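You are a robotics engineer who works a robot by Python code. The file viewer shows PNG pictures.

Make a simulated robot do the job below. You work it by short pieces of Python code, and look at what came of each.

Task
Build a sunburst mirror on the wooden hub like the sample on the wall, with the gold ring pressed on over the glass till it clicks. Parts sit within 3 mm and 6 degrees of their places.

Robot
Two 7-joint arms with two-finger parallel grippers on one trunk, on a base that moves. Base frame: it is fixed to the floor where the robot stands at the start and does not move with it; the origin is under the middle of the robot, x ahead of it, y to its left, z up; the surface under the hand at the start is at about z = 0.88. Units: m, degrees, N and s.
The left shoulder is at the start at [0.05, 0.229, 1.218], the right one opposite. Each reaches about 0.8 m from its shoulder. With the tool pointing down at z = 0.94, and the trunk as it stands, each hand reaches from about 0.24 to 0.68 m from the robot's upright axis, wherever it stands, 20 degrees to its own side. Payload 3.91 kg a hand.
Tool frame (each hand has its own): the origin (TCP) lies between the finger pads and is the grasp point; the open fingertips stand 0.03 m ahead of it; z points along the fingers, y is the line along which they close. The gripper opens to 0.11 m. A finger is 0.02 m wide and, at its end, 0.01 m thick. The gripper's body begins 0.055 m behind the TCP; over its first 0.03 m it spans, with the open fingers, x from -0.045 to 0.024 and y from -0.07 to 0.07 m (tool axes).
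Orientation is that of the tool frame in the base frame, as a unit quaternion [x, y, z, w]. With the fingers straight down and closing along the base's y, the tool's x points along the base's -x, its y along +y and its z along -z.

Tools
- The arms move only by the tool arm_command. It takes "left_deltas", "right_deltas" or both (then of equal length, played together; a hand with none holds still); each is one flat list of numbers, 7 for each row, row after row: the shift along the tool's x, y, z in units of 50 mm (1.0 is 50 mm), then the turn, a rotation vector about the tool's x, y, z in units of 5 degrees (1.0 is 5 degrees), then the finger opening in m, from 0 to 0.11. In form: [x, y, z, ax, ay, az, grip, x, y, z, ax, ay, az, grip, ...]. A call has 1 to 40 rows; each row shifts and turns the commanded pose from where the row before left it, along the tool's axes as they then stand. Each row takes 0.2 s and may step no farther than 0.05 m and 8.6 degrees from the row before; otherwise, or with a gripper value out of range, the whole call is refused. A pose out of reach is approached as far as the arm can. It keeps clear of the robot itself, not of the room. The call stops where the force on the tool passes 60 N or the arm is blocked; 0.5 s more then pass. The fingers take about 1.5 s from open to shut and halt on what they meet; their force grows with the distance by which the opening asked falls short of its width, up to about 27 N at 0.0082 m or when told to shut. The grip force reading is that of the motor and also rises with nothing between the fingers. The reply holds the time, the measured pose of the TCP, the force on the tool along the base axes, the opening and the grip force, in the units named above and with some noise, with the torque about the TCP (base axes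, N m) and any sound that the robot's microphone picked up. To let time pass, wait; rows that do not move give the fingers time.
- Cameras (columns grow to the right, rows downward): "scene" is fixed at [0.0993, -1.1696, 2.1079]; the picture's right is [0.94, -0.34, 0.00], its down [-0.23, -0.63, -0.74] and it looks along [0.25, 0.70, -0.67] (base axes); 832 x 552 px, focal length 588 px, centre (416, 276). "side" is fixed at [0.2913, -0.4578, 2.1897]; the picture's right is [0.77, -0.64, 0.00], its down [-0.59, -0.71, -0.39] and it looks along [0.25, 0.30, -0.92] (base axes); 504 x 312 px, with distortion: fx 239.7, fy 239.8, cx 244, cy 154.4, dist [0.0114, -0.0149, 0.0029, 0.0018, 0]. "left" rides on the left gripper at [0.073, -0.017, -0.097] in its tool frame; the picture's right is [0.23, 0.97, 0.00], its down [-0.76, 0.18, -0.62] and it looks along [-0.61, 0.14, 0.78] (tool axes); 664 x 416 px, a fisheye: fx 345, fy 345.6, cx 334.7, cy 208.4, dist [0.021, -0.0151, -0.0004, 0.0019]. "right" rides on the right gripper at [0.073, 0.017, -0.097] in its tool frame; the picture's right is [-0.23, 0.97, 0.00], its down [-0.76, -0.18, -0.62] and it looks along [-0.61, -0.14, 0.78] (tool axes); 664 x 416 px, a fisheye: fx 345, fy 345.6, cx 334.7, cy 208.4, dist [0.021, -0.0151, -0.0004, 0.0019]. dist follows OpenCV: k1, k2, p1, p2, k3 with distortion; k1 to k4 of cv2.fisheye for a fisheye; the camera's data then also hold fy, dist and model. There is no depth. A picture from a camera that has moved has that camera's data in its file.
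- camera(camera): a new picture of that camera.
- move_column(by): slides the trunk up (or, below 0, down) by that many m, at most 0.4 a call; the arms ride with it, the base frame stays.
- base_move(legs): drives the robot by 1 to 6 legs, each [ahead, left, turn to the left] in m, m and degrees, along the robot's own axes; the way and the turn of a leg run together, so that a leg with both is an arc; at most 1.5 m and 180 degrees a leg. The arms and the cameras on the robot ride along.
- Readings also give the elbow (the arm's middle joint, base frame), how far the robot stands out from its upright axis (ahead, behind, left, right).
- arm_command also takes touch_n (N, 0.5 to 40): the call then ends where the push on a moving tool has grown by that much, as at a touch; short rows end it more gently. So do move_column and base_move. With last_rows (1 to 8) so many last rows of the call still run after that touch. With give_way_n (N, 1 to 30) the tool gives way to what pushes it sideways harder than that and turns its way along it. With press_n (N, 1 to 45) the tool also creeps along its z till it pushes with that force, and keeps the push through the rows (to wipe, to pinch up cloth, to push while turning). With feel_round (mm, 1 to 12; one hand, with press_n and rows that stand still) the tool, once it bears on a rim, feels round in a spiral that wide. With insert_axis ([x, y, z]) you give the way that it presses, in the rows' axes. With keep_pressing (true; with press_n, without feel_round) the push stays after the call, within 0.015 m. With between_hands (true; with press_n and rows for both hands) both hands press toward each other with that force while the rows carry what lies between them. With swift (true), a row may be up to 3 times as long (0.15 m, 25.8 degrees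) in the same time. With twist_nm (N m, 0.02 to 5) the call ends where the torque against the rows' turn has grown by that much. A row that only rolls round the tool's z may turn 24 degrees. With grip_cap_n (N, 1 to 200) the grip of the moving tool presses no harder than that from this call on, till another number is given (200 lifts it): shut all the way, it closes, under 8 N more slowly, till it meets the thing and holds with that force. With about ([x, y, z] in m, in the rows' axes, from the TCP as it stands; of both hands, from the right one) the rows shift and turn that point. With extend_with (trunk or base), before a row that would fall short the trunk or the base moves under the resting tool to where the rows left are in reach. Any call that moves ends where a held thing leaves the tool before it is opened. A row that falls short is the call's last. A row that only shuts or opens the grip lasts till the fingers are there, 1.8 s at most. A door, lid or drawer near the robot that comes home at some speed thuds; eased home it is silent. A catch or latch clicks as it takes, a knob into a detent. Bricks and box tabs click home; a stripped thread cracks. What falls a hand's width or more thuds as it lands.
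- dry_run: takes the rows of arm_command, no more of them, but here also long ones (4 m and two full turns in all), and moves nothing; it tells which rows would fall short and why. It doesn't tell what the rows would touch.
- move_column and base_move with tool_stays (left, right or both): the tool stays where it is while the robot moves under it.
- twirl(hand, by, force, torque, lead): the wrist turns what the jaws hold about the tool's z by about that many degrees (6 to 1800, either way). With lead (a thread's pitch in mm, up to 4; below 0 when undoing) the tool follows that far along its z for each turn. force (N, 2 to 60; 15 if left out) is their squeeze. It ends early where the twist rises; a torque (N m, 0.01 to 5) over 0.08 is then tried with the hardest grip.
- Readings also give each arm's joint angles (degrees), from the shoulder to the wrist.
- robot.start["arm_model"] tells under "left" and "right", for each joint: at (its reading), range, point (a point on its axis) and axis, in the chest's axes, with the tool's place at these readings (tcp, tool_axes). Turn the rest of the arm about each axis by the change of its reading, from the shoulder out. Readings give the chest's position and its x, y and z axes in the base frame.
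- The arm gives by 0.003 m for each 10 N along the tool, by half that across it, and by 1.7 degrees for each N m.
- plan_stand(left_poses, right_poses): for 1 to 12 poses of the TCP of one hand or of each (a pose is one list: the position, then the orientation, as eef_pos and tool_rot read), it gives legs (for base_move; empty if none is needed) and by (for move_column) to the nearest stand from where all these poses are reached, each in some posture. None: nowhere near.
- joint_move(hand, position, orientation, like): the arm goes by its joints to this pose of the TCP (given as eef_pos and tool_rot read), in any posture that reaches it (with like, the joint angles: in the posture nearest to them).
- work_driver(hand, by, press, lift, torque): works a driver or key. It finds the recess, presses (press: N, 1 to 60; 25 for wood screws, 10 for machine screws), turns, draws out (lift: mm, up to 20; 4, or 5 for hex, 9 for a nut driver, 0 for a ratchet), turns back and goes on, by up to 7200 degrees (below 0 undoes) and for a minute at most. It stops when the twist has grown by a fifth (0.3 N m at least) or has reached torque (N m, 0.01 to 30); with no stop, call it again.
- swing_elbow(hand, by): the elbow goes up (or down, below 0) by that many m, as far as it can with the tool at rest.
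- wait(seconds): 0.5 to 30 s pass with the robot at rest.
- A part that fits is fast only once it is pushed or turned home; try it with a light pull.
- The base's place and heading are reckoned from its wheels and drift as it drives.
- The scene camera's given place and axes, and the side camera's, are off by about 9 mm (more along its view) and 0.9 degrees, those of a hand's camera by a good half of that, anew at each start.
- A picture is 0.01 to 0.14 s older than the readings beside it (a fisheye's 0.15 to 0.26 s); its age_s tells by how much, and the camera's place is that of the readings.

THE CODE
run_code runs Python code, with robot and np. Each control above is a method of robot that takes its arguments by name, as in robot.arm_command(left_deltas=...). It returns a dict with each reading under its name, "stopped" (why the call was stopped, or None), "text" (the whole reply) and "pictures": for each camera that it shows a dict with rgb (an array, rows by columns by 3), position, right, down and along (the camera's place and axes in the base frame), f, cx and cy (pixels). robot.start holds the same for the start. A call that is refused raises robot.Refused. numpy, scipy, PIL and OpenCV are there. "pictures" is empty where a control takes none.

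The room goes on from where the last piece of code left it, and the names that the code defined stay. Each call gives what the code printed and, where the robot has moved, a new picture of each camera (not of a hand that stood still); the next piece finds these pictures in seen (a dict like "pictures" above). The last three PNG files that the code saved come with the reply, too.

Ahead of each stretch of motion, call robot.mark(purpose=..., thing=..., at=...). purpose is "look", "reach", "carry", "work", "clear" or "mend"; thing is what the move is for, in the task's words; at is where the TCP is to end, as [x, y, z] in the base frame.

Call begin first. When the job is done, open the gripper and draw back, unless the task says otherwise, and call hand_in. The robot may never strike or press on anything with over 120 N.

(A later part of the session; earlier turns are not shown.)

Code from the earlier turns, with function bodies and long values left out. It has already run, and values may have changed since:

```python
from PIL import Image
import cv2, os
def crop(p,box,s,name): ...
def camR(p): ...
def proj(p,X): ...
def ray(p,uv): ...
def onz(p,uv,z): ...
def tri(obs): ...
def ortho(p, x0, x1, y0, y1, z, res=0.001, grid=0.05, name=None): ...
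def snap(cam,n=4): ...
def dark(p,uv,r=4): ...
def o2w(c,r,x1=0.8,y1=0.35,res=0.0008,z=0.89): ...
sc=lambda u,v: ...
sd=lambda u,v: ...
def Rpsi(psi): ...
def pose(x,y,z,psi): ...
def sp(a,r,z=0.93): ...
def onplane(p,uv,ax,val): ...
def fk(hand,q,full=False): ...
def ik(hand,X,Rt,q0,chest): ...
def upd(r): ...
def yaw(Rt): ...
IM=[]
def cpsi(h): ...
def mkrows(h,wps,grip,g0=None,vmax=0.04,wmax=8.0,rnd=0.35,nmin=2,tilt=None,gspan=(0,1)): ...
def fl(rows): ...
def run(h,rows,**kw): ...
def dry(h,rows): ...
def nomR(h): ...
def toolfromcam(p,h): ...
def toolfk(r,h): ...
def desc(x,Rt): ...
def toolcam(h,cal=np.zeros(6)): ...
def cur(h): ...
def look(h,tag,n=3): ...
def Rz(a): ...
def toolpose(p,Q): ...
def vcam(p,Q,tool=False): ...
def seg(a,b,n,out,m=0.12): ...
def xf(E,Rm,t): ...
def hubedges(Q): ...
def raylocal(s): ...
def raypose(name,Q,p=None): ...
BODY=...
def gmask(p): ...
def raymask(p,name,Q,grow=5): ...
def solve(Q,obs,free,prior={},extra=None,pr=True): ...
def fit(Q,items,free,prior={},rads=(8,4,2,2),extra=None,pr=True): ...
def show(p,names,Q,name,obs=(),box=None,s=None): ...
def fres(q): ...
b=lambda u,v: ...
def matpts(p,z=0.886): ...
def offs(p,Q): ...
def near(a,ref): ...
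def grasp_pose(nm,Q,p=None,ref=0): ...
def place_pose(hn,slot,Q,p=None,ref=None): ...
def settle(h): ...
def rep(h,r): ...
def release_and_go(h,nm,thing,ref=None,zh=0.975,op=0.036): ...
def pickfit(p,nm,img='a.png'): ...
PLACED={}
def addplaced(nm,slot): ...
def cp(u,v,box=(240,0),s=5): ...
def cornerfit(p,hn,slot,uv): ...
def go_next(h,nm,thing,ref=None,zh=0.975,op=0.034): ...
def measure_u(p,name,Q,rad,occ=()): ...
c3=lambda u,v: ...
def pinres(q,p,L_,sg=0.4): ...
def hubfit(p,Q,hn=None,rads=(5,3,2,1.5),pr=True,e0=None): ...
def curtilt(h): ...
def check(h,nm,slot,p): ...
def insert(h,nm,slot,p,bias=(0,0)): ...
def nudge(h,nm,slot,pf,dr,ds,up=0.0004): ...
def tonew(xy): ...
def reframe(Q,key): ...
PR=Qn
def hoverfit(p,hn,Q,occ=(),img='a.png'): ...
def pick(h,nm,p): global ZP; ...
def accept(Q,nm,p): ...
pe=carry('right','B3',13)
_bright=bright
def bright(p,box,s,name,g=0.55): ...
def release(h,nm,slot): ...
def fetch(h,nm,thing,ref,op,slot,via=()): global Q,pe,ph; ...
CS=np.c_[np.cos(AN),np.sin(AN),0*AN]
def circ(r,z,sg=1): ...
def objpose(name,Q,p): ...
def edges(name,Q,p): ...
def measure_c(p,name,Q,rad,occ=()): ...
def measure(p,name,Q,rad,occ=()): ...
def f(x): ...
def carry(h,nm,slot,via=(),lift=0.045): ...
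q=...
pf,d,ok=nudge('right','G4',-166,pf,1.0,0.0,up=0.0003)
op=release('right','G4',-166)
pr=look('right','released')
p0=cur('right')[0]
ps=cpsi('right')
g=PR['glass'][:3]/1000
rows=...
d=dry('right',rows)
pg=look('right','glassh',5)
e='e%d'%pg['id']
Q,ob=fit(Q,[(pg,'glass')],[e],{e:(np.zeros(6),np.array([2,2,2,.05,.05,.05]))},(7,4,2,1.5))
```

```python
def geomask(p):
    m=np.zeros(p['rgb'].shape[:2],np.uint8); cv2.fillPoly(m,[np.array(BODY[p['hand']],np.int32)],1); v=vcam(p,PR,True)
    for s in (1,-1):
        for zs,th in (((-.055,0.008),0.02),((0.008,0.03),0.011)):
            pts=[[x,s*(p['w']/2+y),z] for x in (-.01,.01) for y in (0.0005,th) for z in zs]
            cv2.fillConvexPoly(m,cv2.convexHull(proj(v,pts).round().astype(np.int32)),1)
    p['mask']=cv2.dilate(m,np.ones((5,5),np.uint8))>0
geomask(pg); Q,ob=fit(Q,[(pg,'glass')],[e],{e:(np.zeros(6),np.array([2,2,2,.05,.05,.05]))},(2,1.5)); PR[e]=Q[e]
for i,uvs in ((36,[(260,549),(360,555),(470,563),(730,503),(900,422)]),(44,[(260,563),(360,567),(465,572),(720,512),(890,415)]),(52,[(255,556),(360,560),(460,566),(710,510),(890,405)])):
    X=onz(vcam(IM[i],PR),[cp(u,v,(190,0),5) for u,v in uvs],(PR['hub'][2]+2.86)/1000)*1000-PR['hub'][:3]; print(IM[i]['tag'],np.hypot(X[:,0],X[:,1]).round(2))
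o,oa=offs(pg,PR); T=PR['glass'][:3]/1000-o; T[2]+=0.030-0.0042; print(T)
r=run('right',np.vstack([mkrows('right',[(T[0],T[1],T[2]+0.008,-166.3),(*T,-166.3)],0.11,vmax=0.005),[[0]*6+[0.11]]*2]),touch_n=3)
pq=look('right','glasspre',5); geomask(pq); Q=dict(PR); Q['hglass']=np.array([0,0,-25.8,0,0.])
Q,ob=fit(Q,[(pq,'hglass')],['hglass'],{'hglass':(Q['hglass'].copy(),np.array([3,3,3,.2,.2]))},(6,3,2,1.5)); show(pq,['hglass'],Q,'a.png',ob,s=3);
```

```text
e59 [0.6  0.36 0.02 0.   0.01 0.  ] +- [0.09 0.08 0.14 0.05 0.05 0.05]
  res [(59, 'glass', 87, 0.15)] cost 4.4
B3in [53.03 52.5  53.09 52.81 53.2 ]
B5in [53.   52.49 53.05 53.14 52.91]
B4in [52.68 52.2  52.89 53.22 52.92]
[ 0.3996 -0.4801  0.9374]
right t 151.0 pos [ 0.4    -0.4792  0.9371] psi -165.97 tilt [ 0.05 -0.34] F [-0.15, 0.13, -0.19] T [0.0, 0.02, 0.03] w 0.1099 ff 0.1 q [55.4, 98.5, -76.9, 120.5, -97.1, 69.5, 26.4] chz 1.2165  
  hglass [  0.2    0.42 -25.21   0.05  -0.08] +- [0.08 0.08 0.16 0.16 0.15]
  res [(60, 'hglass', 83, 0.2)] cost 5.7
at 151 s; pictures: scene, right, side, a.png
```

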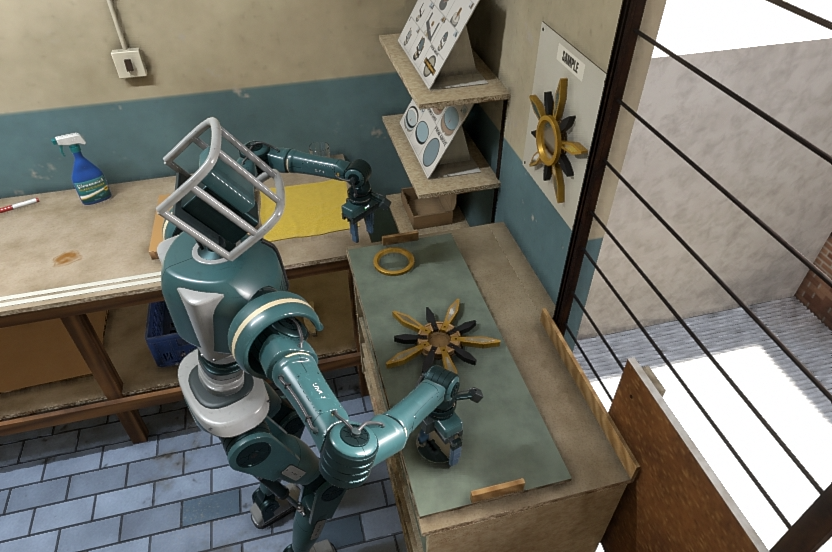

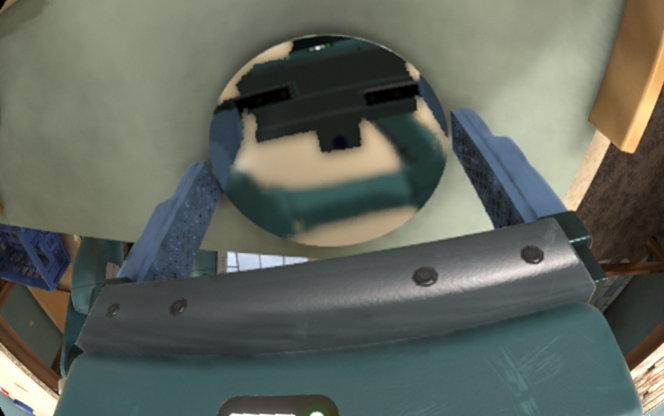

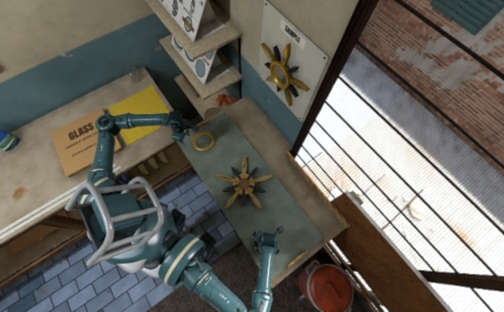

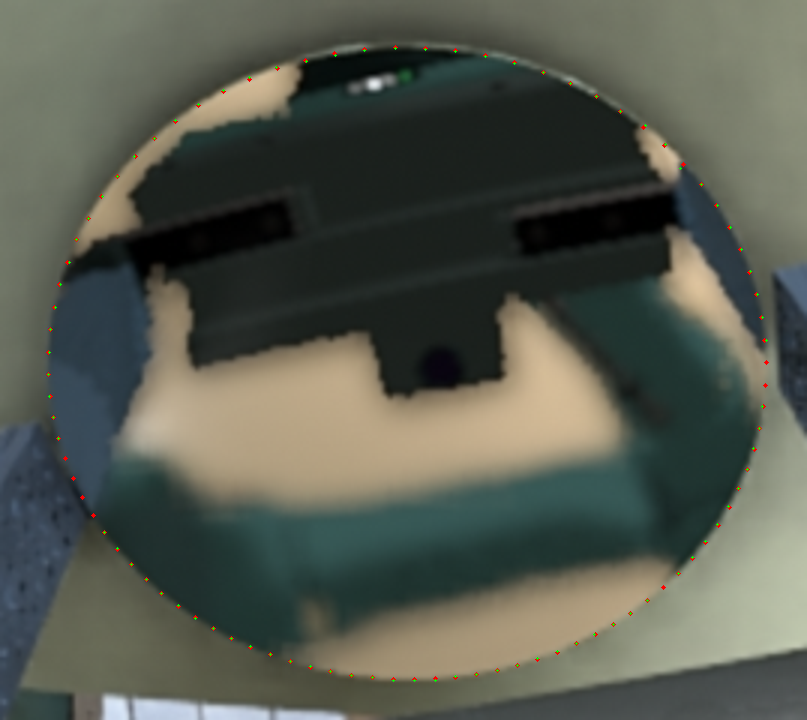

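```python
r=run('right',[[0,0.0003/0.05,-0.0007/0.05,0,0,0,0.11],[0,0,0,0,0,0,0.0]],grip_cap_n=14)
pq=look('right','glassclosed',5); geomask(pq)
Q,ob=fit(Q,[(pq,'hglass')],['hglass'],{'hglass':(Q['hglass'].copy(),np.array([3,3,3,1,.3]))},(4,2,1.5)); show(pq,['hglass'],Q,'a.png',ob,box=(180,20,480,260),s=3); PR['hglass']=Q['hglass']
```

```text
right t 151.9 pos [ 0.3998 -0.4797  0.9379] psi -166.08 tilt [ 0.04 -0.38] F [-0.2, 0.1, 0.6] T [-0.02, 0.01, 0.01] w 0.1032 ff 13.2 q [55.4, 98.6, -76.8, 120.5, -97.0, 69.6, 26.4] chz 1.2165  
  hglass [  0.33  -0.23 -26.21   0.17  -0.13] +- [0.08 0.09 0.24 0.29 0.19]
  res [(61, 'hglass', 75, 0.14)] cost 4.6
at 152 s; pictures: scene, right, side, a.png
```

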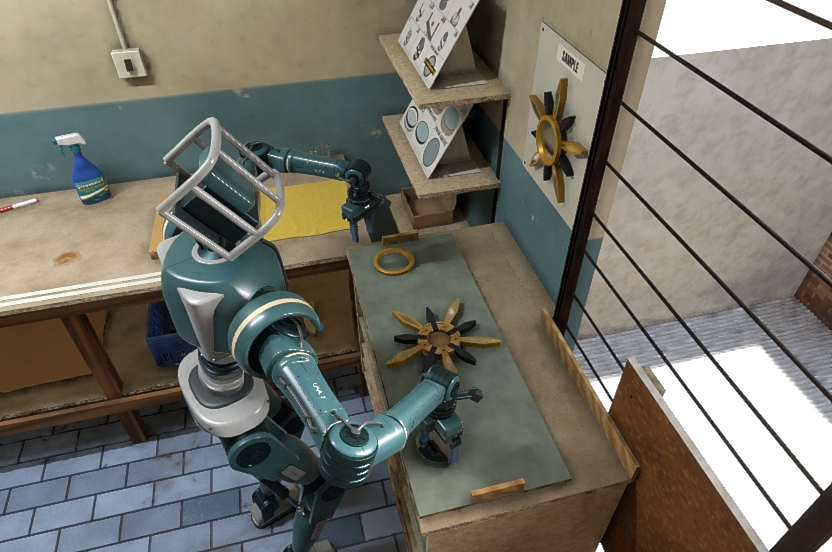

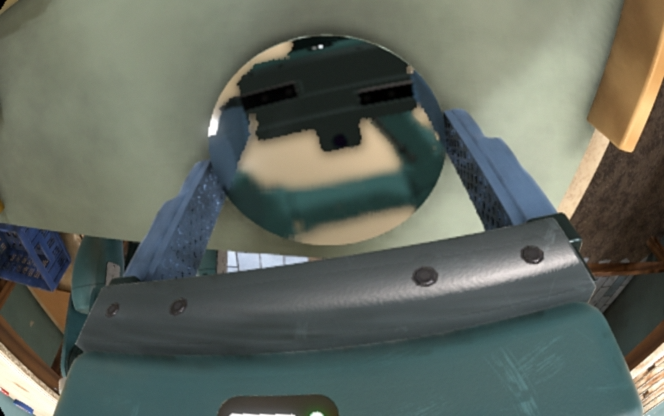

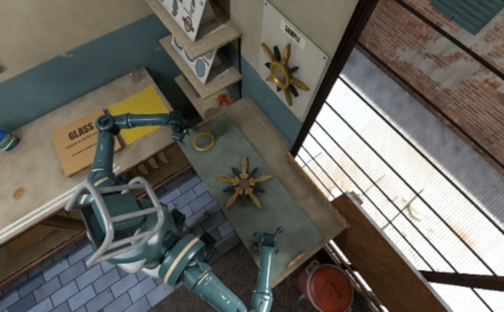

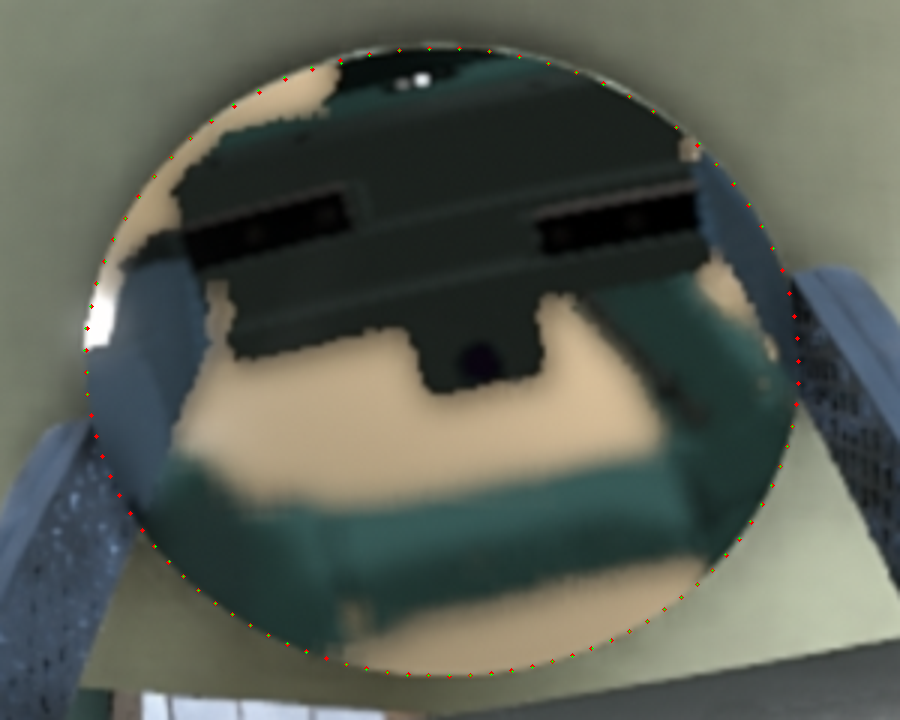

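```python
hb=PR['hub'][:3]/1000; p0=cur('right')[0]; ps=cpsi('right')
robot.mark(purpose='carry',thing='mirror glass',at=[float(hb[0]),float(hb[1]),0.942])
r=run('right',mkrows('right',[(p0[0],p0[1],p0[2]+0.012,ps)],0.0,vmax=0.008))
pq=look('right','glasslift'); geomask(pq)
Q,ob=fit(PR,[(pq,'hglass')],['hglass'],{'hglass':(PR['hglass'].copy(),np.array([1,1,3,5,.3]))},(6,3,2,1.5))
assert np.abs(Q['hglass']-PR['hglass']).max()<2 and not r['stopped']
x,y=hb[0]-0.0014,hb[1]
rows=mkrows('right',[(p0[0]+0.003,p0[1]+0.008,0.975,-166.3),(x,y,0.978,-166.3),(x,y,0.968,-166.3)],0.0,vmax=0.028)
r=run('right',rows); rep('right',settle('right'))
pq=look('right','glasshover',5); geomask(pq)
Q,ob=fit(PR,[(pq,'hglass')],['hglass'],{'hglass':(PR['hglass'].copy(),np.array([1,1,3,5,.3]))},(4,2,1.5))
sc_,_=snap('scene',4); crop(sc_,(380,280,520,480),5,'a.png')
```

```text
right t 152.9 pos [ 0.4001 -0.4802  0.9491] psi -166.07 tilt [-0.37  0.24] F [0.4, 0.5, -0.2] T [0.01, -0.01, 0.01] w 0.1031 ff 13.5 q [56.2, 99.4, -75.5, 120.6, -94.8, 71.2, 25.2] chz 1.2165  
  hglass [  0.33  -0.21 -26.28   0.11  -0.17] +- [0.08 0.09 0.23 0.3  0.19]
  res [(62, 'hglass', 74, 0.14)] cost 5.7
right t 156.3 pos [ 0.5131 -0.1771  0.9683] psi -166.61 tilt [0.   0.09] F [0.4, 0.6, -1.3] T [0.0, 0.03, -0.02] w 0.1031 ff 13.2 q [71.2, 39.6, -74.4, 94.2, -104.1, 94.2, 55.2] chz 1.2166  
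right t 156.8 pos [ 0.5127 -0.1767  0.9685] psi -166.51 tilt [0.02 0.11] F [0.09, 0.13, -0.6] T [0.02, 0.01, 0.03] w 0.1031 ff 13.3 q [71.2, 39.6, -74.4, 94.3, -104.1, 94.2, 55.2] chz 1.2166  
  hglass [  0.28  -0.14 -25.91   0.37  -0.05] +- [0.09 0.1  0.24 0.3  0.2 ]
  res [(63, 'hglass', 74, 0.18)] cost 5.9
at 157 s; pictures: scene, right, side, a.png
```

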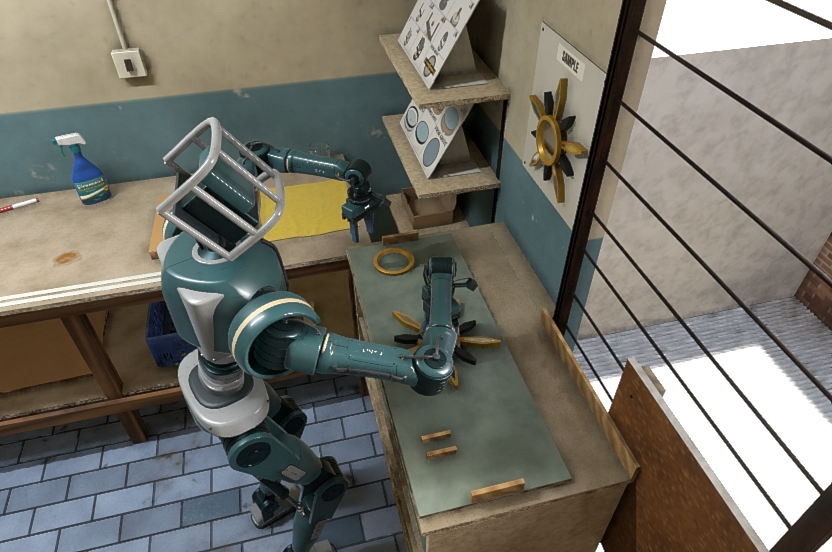

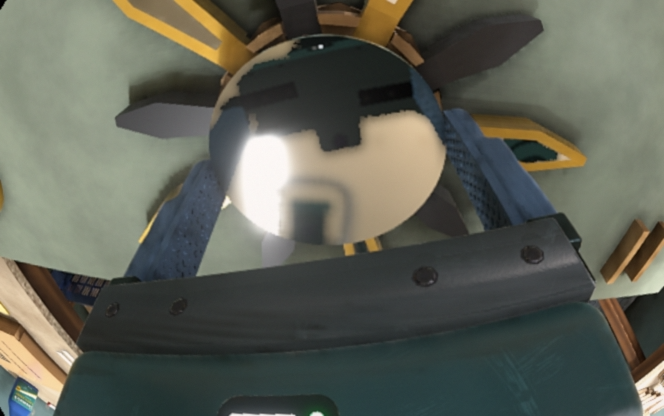

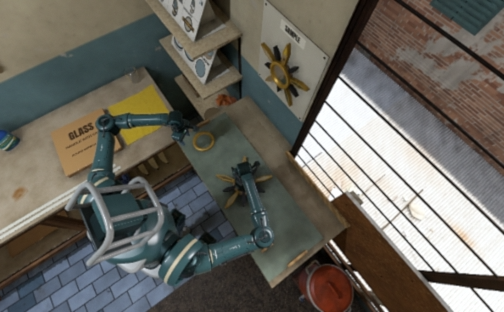

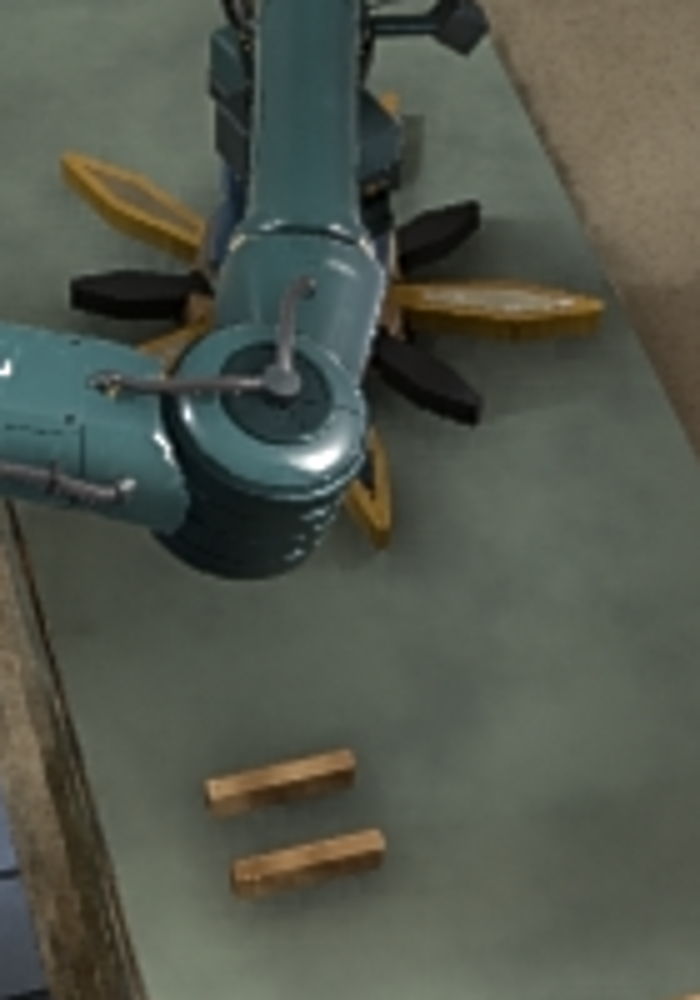

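```python
def discmask(p,name,Q,r,zs=(0,-3),grow=3):
    Rm,t=objpose(name,Q,p); v=vcam(p,Q); m=np.zeros(p['rgb'].shape[:2],np.uint8)
    pts=np.vstack([CS*r+[0,0,z] for z in zs])/1000@Rm.T+t
    cv2.fillConvexPoly(m,cv2.convexHull(proj(v,pts).round().astype(np.int32)),1); return cv2.dilate(m,np.ones((grow,grow),np.uint8))>0
def glassrel(p,e0,img='a.png',rads=(5,3,2,1.5)):
    geomask(p); e='e%d'%p['id']; Q=dict(PR); Q[e]=np.array(e0,float)
    Q,o1=fit(Q,[(p,'hglass')],['hglass'],{'hglass':(PR['hglass'].copy(),np.array([.3,.3,.3,1,.2]))},(3,2,1.5))
    p['mask']=p['mask']|discmask(p,'hglass',Q,52.1,grow=5)
    vis=[k for k in PLACED if len(measure(p,k,Q,3)['i'])>12]
    pri={e:(np.zeros(6),np.array([2,2,.7,.05,.05,.5]))}; pri.update({nm:(Q[nm].copy(),np.array([.35,.35,.8])) for nm in vis})
    Q,o2=fit(Q,[(p,'hub',tuple(PLACED))]+[(p,k) for k in vis],[e]+vis,pri,rads)
    Rm,t=objpose('hglass',Q,p); d=t*1000-Q['hub'][:3]; print('glass top centre vs hub (base axes)',d.round(2),'tilt',np.degrees(Rm[:2,2]).round(2))
    show(p,['hglass','hub'],Q,img,o1+o2,box=(160,0,500,270),s=3); PR[e]=Q[e]; return Q,d
Q,d=glassrel(pq,[1.4,0,0,0,0,0],'b.png')
p0=cur('right')[0]; x,y=p0[:2]-d[:2]/1000; zt=p0[2]-(d[2]-(30+PR['hglass'][2])-2.86)/1000; print('touch expected at',zt)
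rows=mkrows('right',[(x,y,zt+0.014,-166.3),(x,y,zt+0.003,-166.3)],0.0,vmax=0.006)
r=run('right',rows,touch_n=3); rep('right',settle('right'))
pq=look('right','glasslow',5); Q,d=glassrel(pq,PR['e63'])
```

```text
hglass [  0.31  -0.15 -26.05   0.22  -0.07] +- [0.08 0.09 0.18 0.25 0.16]
  res [(63, 'hglass', 74, 0.16)] cost 6.2
  e63 [ 1.88 -0.51 -0.32 -0.01  0.01 -0.11] +- [0.13 0.16 0.25 0.05 0.05 0.17]
  G2 [ 542.56 -143.26   49.55] +- [0.25 0.28 0.27]
  B1 [ 471.45 -160.56  158.41] +- [0.33 0.32 0.49]
  B2 [ 516.77 -132.32   86.03] +- [0.24 0.27 0.3 ]
  B5 [ 536.96 -216.14  -58.84] +- [0.21 0.24 0.27]
  G5 [ 509.76 -222.52  -94.46] +- [0.29 0.29 0.29]
  B4 [ 484.17 -212.12 -129.73] +- [0.32 0.33 0.51]
  res [(63, 'hub', 19, 0.39), (63, 'G2', 40, 0.1), (63, 'B1', 14, 0.2), (63, 'B2', 70, 0.1), (63, 'B5', 77, 0.19), (63, 'G5', 49, 0.31), (63, 'B4', 18, 0.15)] cost 14.1
glass top centre vs hub (base axes) [ 0.97  0.24 33.51] tilt [-0.21 -0.22]
touch expected at 0.9415864494507298
right t 158.3 pos [ 0.5133 -0.1779  0.9458] psi -166.62 tilt [0.15 0.1 ] F [0.1, -0.4, -1.2] T [0.01, 0.02, 0.03] w 0.1031 ff 13.0 q [69.1, 39.5, -75.4, 93.4, -106.0, 91.7, 54.7] chz 1.2166  
right t 158.8 pos [ 0.5125 -0.1779  0.945 ] psi -166.62 tilt [-0.04  0.1 ] F [0.01, 0.33, -0.44] T [-0.01, 0.0, 0.0] w 0.1031 ff 12.7 q [69.0, 39.5, -75.4, 93.4, -105.9, 91.7, 54.7] chz 1.2166  
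  hglass [  0.27  -0.12 -26.1    0.08  -0.11] +- [0.08 0.09 0.19 0.25 0.16]
  res [(64, 'hglass', 76, 0.17)] cost 7.3
  e64 [ 1.63  0.3  -0.09 -0.01  0.   -0.11] +- [0.13 0.13 0.2  0.05 0.05 0.15]
  G2 [ 542.57 -143.23   49.36] +- [0.24 0.26 0.24]
  B1 [ 471.41 -160.48  158.06] +- [0.33 0.28 0.53]
  B2 [ 516.82 -132.37   85.91] +- [0.21 0.26 0.26]
  B5 [ 536.94 -216.01  -59.  ] +- [0.2  0.23 0.24]
  G5 [ 509.81 -222.39  -94.66] +- [0.27 0.28 0.25]
  B4 [ 484.16 -212.12 -129.93] +- [0.3  0.32 0.55]
  res [(64, 'hub', 19, 0.33), (64, 'G2', 43, 0.13), (64, 'B1', 23, 0.09), (64, 'B2', 69, 0.11), (64, 'B5', 70, 0.21), (64, 'G5', 45, 0.36), (64, 'B4', 20, 0.1)] cost 13.3
glass top centre vs hub (base axes) [ 0.55 -0.15 10.2 ] tilt [-0.01 -0.22]
at 159 s; pictures: scene, right, side, b.png, a.png
```

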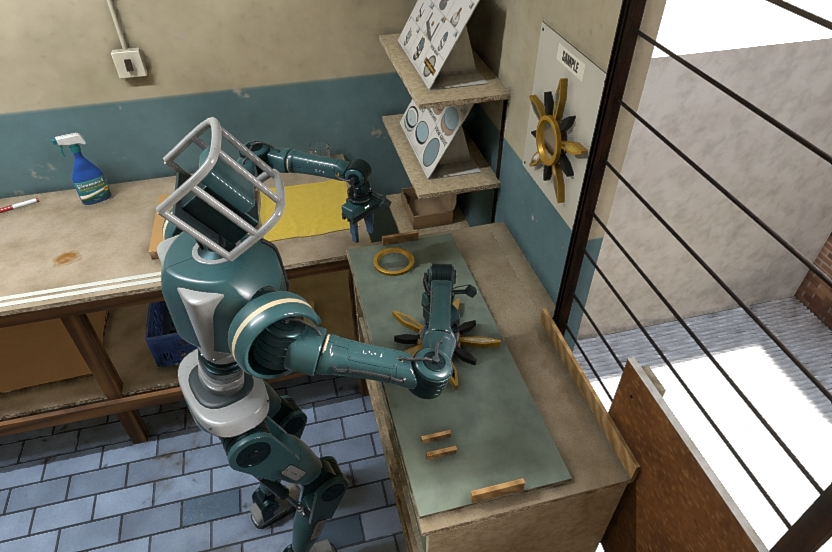

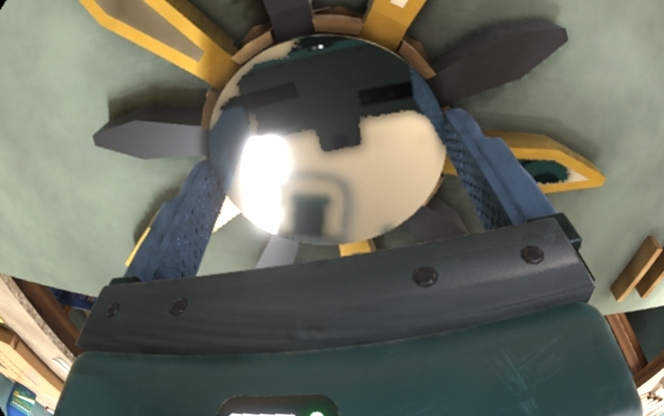

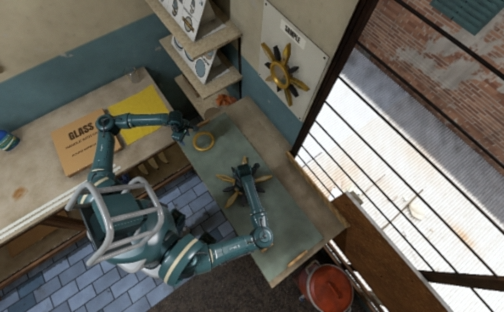

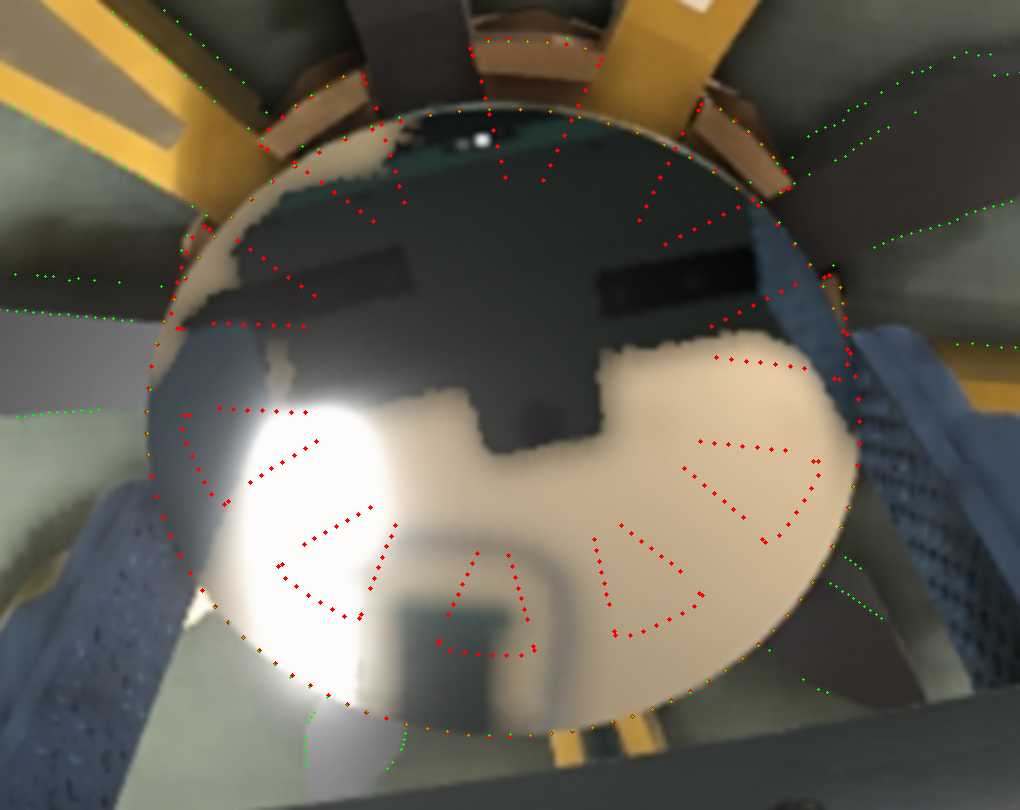

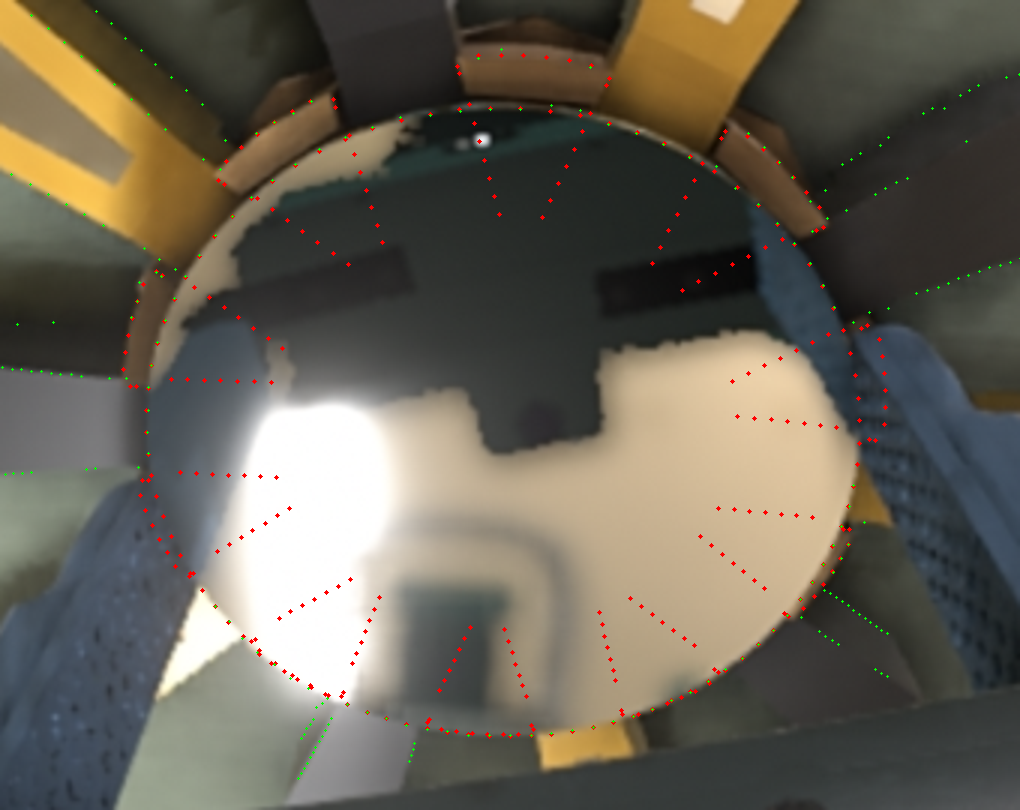

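```python
PR['hglass']=Q['hglass']; Ri=cur('right')[1].inv()
rows=[[*(Ri.apply([-0.0006,0.00015,-0.001])/0.05),0,0,0,0]]+[[*(Ri.apply([0,0,-0.0012])/0.05),0,0,0,0]]*4
r=run('right',rows,touch_n=2.5); rep('right',settle('right'))
pq=look('right','glasstouch',5); Q,d=glassrel(pq,PR['e64'])
```

```text
right t 160.2 pos [ 0.5114 -0.1771  0.9434] psi -166.39 tilt [ 0.12 -0.03] F [-0.2, -1.0, 0.1] T [0.02, 0.05, -0.04] w 0.1031 ff 13.0 q [68.9, 39.4, -75.6, 93.6, -106.2, 91.6, 54.8] chz 1.2165 STOP stopped in row 5 (right hand): the force on the tool changed by as much as was asked; the commanded pose now lies on the row's line, as far along as the tool got
   extra {'stopped in row 5 (right hand)': "the force on the tool changed by as much as was asked; the commanded pose now lies on the row's line, as far along as the tool got"}
right t 160.8 pos [ 0.5114 -0.1771  0.9435] psi -166.39 tilt [ 0.12 -0.03] F [-0.03, 0.14, 0.09] T [0.02, 0.01, 0.02] w 0.1031 ff 13.0 q [68.9, 39.4, -75.6, 93.6, -106.2, 91.6, 54.8] chz 1.2166  
  hglass [  0.18  -0.05 -26.1   -0.22  -0.19] +- [0.08 0.09 0.18 0.29 0.17]
  res [(65, 'hglass', 73, 0.32)] cost 12.2
  e65 [ 1.65  0.22 -0.55  0.    0.01 -0.09] +- [0.11 0.12 0.19 0.05 0.05 0.14]
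  G2 [ 542.51 -143.18   49.49] +- [0.24 0.26 0.24]
  B1 [ 471.42 -160.57  158.1 ] +- [0.33 0.28 0.54]
  B2 [ 516.84 -132.4    86.05] +- [0.21 0.25 0.26]
  G3 [ 555.07 -194.8   -22.46] +- [0.33 0.24 0.56]
  B5 [ 537.01 -216.08  -59.  ] +- [0.19 0.23 0.23]
  G5 [ 509.79 -222.51  -94.6 ] +- [0.24 0.28 0.23]
  B4 [ 484.19 -212.14 -129.83] +- [0.31 0.33 0.54]
  res [(65, 'hub', 21, 0.29), (65, 'G2', 40, 0.07), (65, 'B1', 21, 0.11), (65, 'B2', 71, 0.13), (65, 'G3', 11, 0.14), (65, 'B5', 68, 0.22), (65, 'G5', 49, 0.26), (65, 'B4', 20, 0.19)] cost 14.6
glass top centre vs hub (base axes) [-0.42  0.46  8.27] tilt [ 0.15 -0.1 ]
at 161 s; pictures: scene, side, a.png
```

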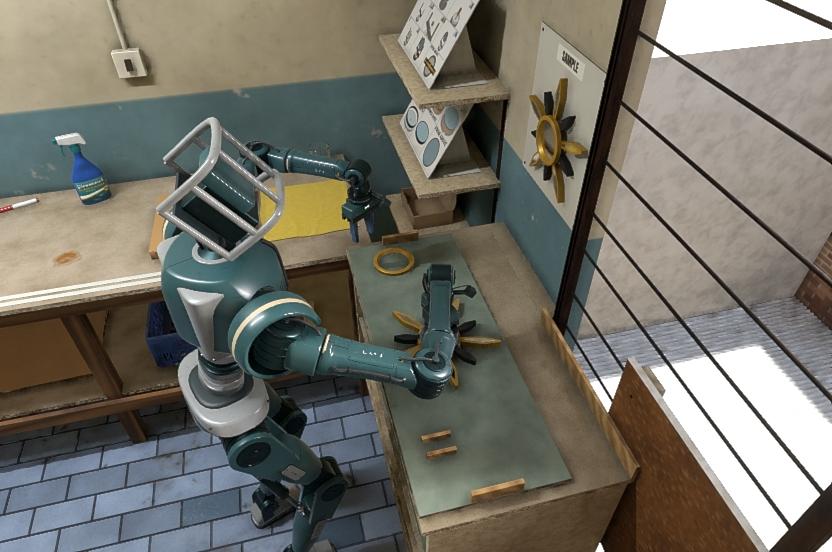

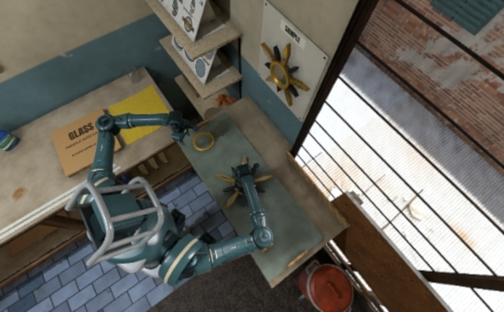

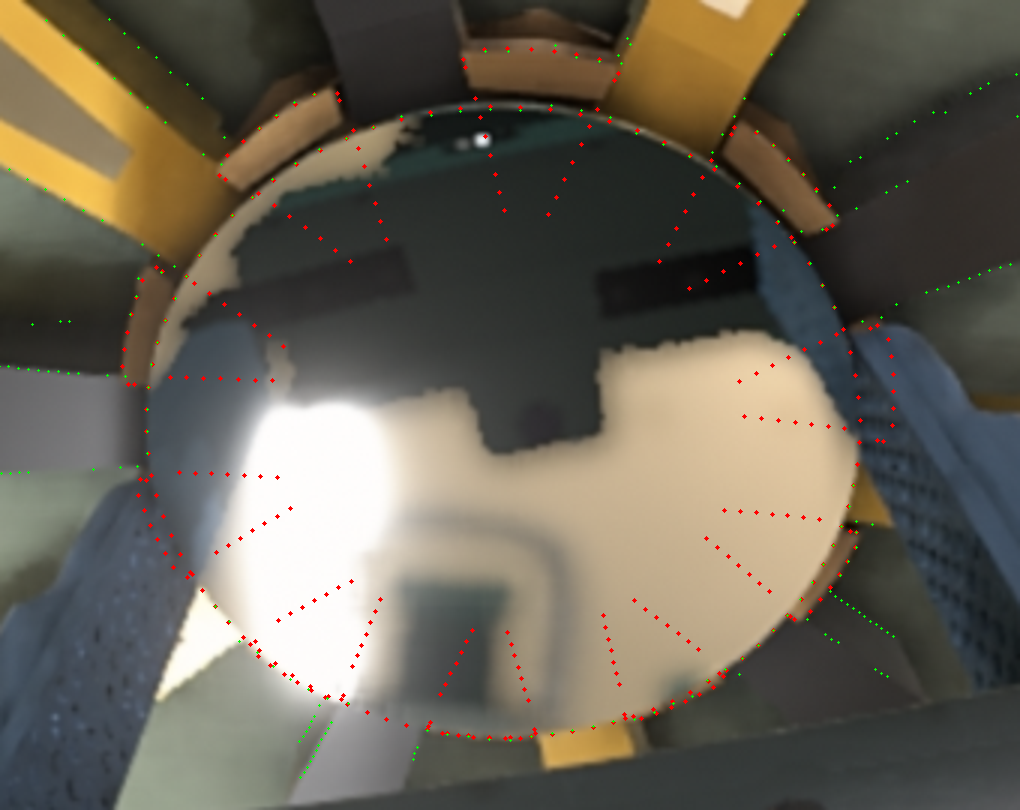

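```python
Ri=cur('right')[1].inv()
r=run('right',[[*(Ri.apply([0.0004,-0.00045,0.0003])/0.05),0,0,0,0],[0]*7,[0]*7])
pq=look('right','glasstouch',5); Q,d=glassrel(pq,PR['e65'])
```

```text
right t 161.4 pos [ 0.5127 -0.1777  0.943 ] psi -166.48 tilt [ 0.12 -0.01] F [-0.35, -0.12, -0.53] T [0.02, 0.01, 0.01] w 0.1031 ff 12.7 q [68.9, 39.4, -75.6, 93.3, -106.2, 91.5, 54.6] chz 1.2166  
  hglass [  0.2   -0.06 -26.09  -0.06  -0.17] +- [0.08 0.09 0.18 0.29 0.16]
  res [(66, 'hglass', 75, 0.25)] cost 11.3
  e66 [ 1.2   0.42 -0.12 -0.01  0.01 -0.13] +- [0.12 0.12 0.17 0.05 0.05 0.14]
  G2 [ 542.59 -143.24   49.38] +- [0.23 0.26 0.23]
  B1 [ 471.45 -160.51  158.03] +- [0.33 0.28 0.55]
  B2 [ 516.85 -132.41   85.88] +- [0.21 0.24 0.26]
  B5 [ 536.94 -216.12  -58.98] +- [0.2  0.24 0.26]
  G5 [ 509.76 -222.47  -94.65] +- [0.25 0.28 0.23]
  B4 [ 484.18 -212.13 -129.81] +- [0.31 0.33 0.55]
  res [(66, 'hub', 24, 0.23), (66, 'G2', 43, 0.13), (66, 'B1', 21, 0.13), (66, 'B2', 70, 0.11), (66, 'B5', 67, 0.25), (66, 'G5', 47, 0.29), (66, 'B4', 19, 0.18)] cost 14.2
glass top centre vs hub (base axes) [0.47 0.08 8.26] tilt [-0.02 -0.13]
at 161 s; pictures: scene, side, a.png
```

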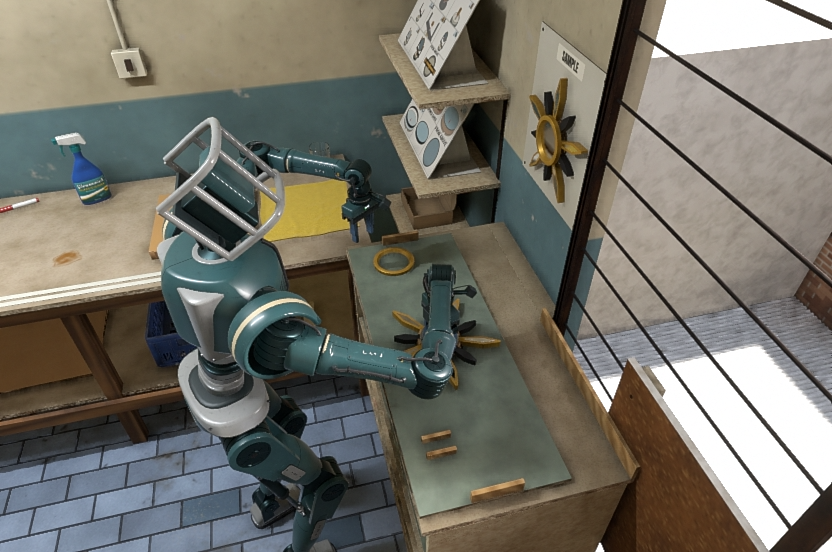

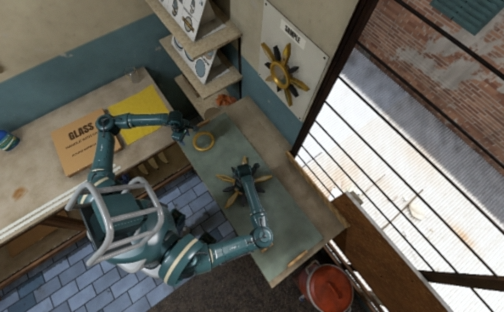

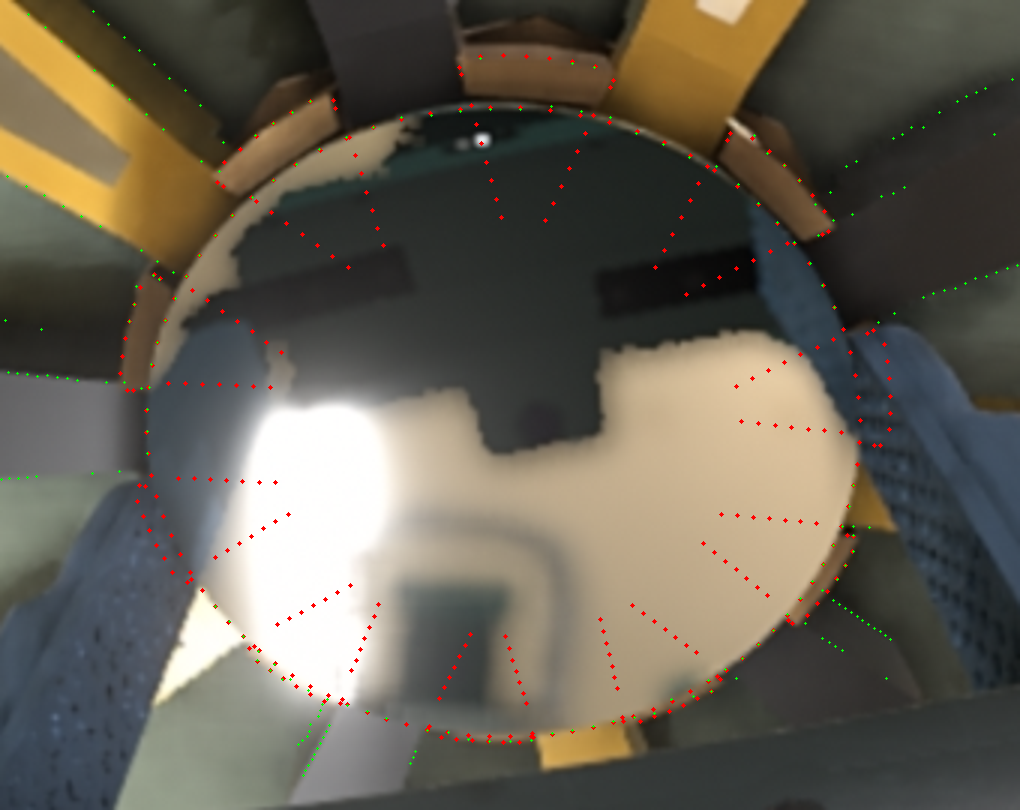

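```python
def polar(p,Q,z,a0,a1,r0=48,r1=62,cen=None):
    cen=Q['hub'][:2] if cen is None else cen; A,Rr=np.meshgrid(np.radians(np.arange(a0,a1,0.1)),np.arange(r1,r0,-0.05))
    X=np.stack([cen[0]+Rr*np.cos(A),cen[1]+Rr*np.sin(A),0*A+Q['hub'][2]+z],-1)/1000; uv=proj(vcam(p,Q),X).astype(np.float32)
    im=cv2.remap((255*(p['rgb']/255.)**0.6).astype(np.uint8),uv[...,0],uv[...,1],cv2.INTER_CUBIC)
    for r in range(r0+1,r1):
        y=int(round((r1-r)/0.05)); im[y,::6]=(255,255,255); cv2.putText(im,str(r),(0,y+4),0,.4,(0,255,255))
    return im
Image.fromarray(np.vstack([polar(pq,Q,2.86,-58,52),polar(pq,Q,8.26,-58,52),polar(IM[40],PR,2.86,-78,32),polar(IM[48],PR,2.86,-150,-40)])).save('a.png')
```

```text
at 161 s; pictures: a.png
```

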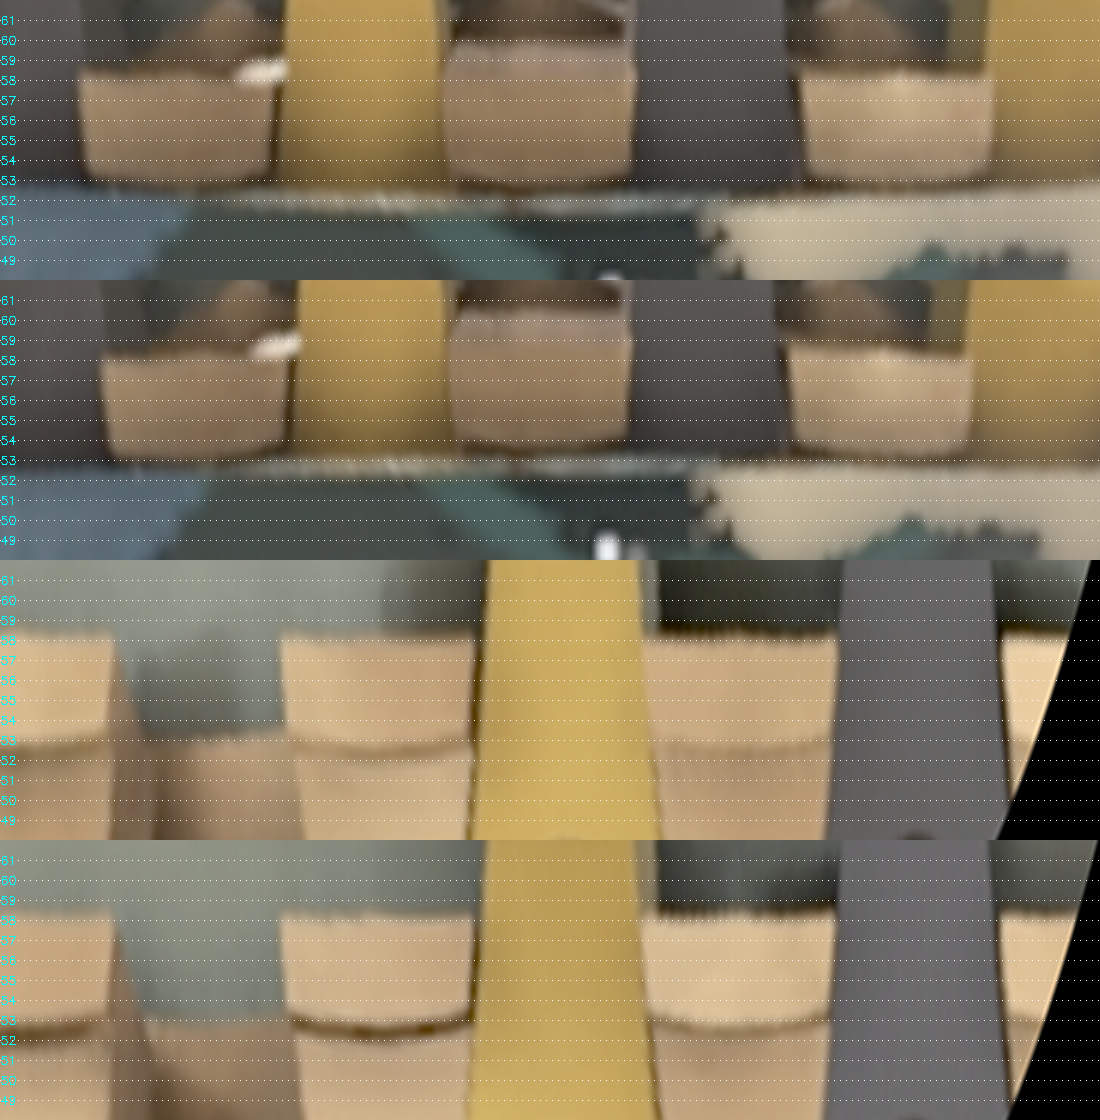

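```python
p0=cur('right')[0]; robot.mark(purpose='clear',thing='mirror glass',at=[float(p0[0]),float(p0[1]),float(p0[2])])
r=run('right',[[0,0,0,0,0,0,0.108]]); rep('right',settle('right'))
pq=look('right','glassrel',5); geomask(pq); e='e%d'%pq['id']; Q=dict(PR); Q[e]=PR['e66'].copy(); Q['glass']=np.r_[PR['hub'][:3]+[0.3,0,3.5],0,0]
m0=pq['mask'].copy(); pq['mask']=m0|discmask(pq,'glass',Q,52.6,zs=(3,-3),grow=3)
vis=[k for k in PLACED if len(measure(pq,k,Q,3)['i'])>12]; pri={e:(np.zeros(6),np.array([2,2,.7,.05,.05,.5]))}; pri.update({nm:(Q[nm].copy(),np.array([.35,.35,.8])) for nm in vis})
Q,o2=fit(Q,[(pq,'hub',tuple(PLACED))]+[(pq,k) for k in vis],[e]+vis,pri,(3,2,1.5),pr=False); pq['mask']=m0
Q,o1=fit(Q,[(pq,'glass')],['glass'],{'glass':(Q['glass'].copy(),np.array([1,1,3,2,2]))},(6,4,2,1.5)); print(Q['glass'][:3]-PR['hub'][:3],Q[e])
show(pq,['glass'],Q,'a.png',o1,box=(180,0,480,270),s=4); _bright(pq,(180,0,480,270),4,'b.png',0.7)
```

```text
right t 162.0 pos [ 0.5128 -0.1777  0.943 ] psi -166.48 tilt [ 0.12 -0.01] F [0.03, 0.32, -0.18] T [0.01, -0.01, 0.02] w 0.1081 ff 0.1 q [68.9, 39.4, -75.6, 93.3, -106.2, 91.5, 54.6] chz 1.2166  
right t 162.5 pos [ 0.5123 -0.1774  0.9432] psi -166.38 tilt [0.13 0.01] F [0.07, 0.28, 0.47] T [-0.01, 0.0, -0.02] w 0.1081 ff 0.0 q [68.9, 39.4, -75.6, 93.4, -106.2, 91.5, 54.6] chz 1.2166  
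  glass [ 513.9  -177.53  912.27    0.09    0.08] +- [0.09 0.11 0.2  0.29 0.3 ]
  res [(67, 'glass', 87, 0.26)] cost 13.5
[0.6236 0.0272 3.0253] [ 1.6891  0.1534 -0.3234 -0.015   0.0034 -0.1763]
at 163 s; pictures: scene, right, side, a.png, b.png
```

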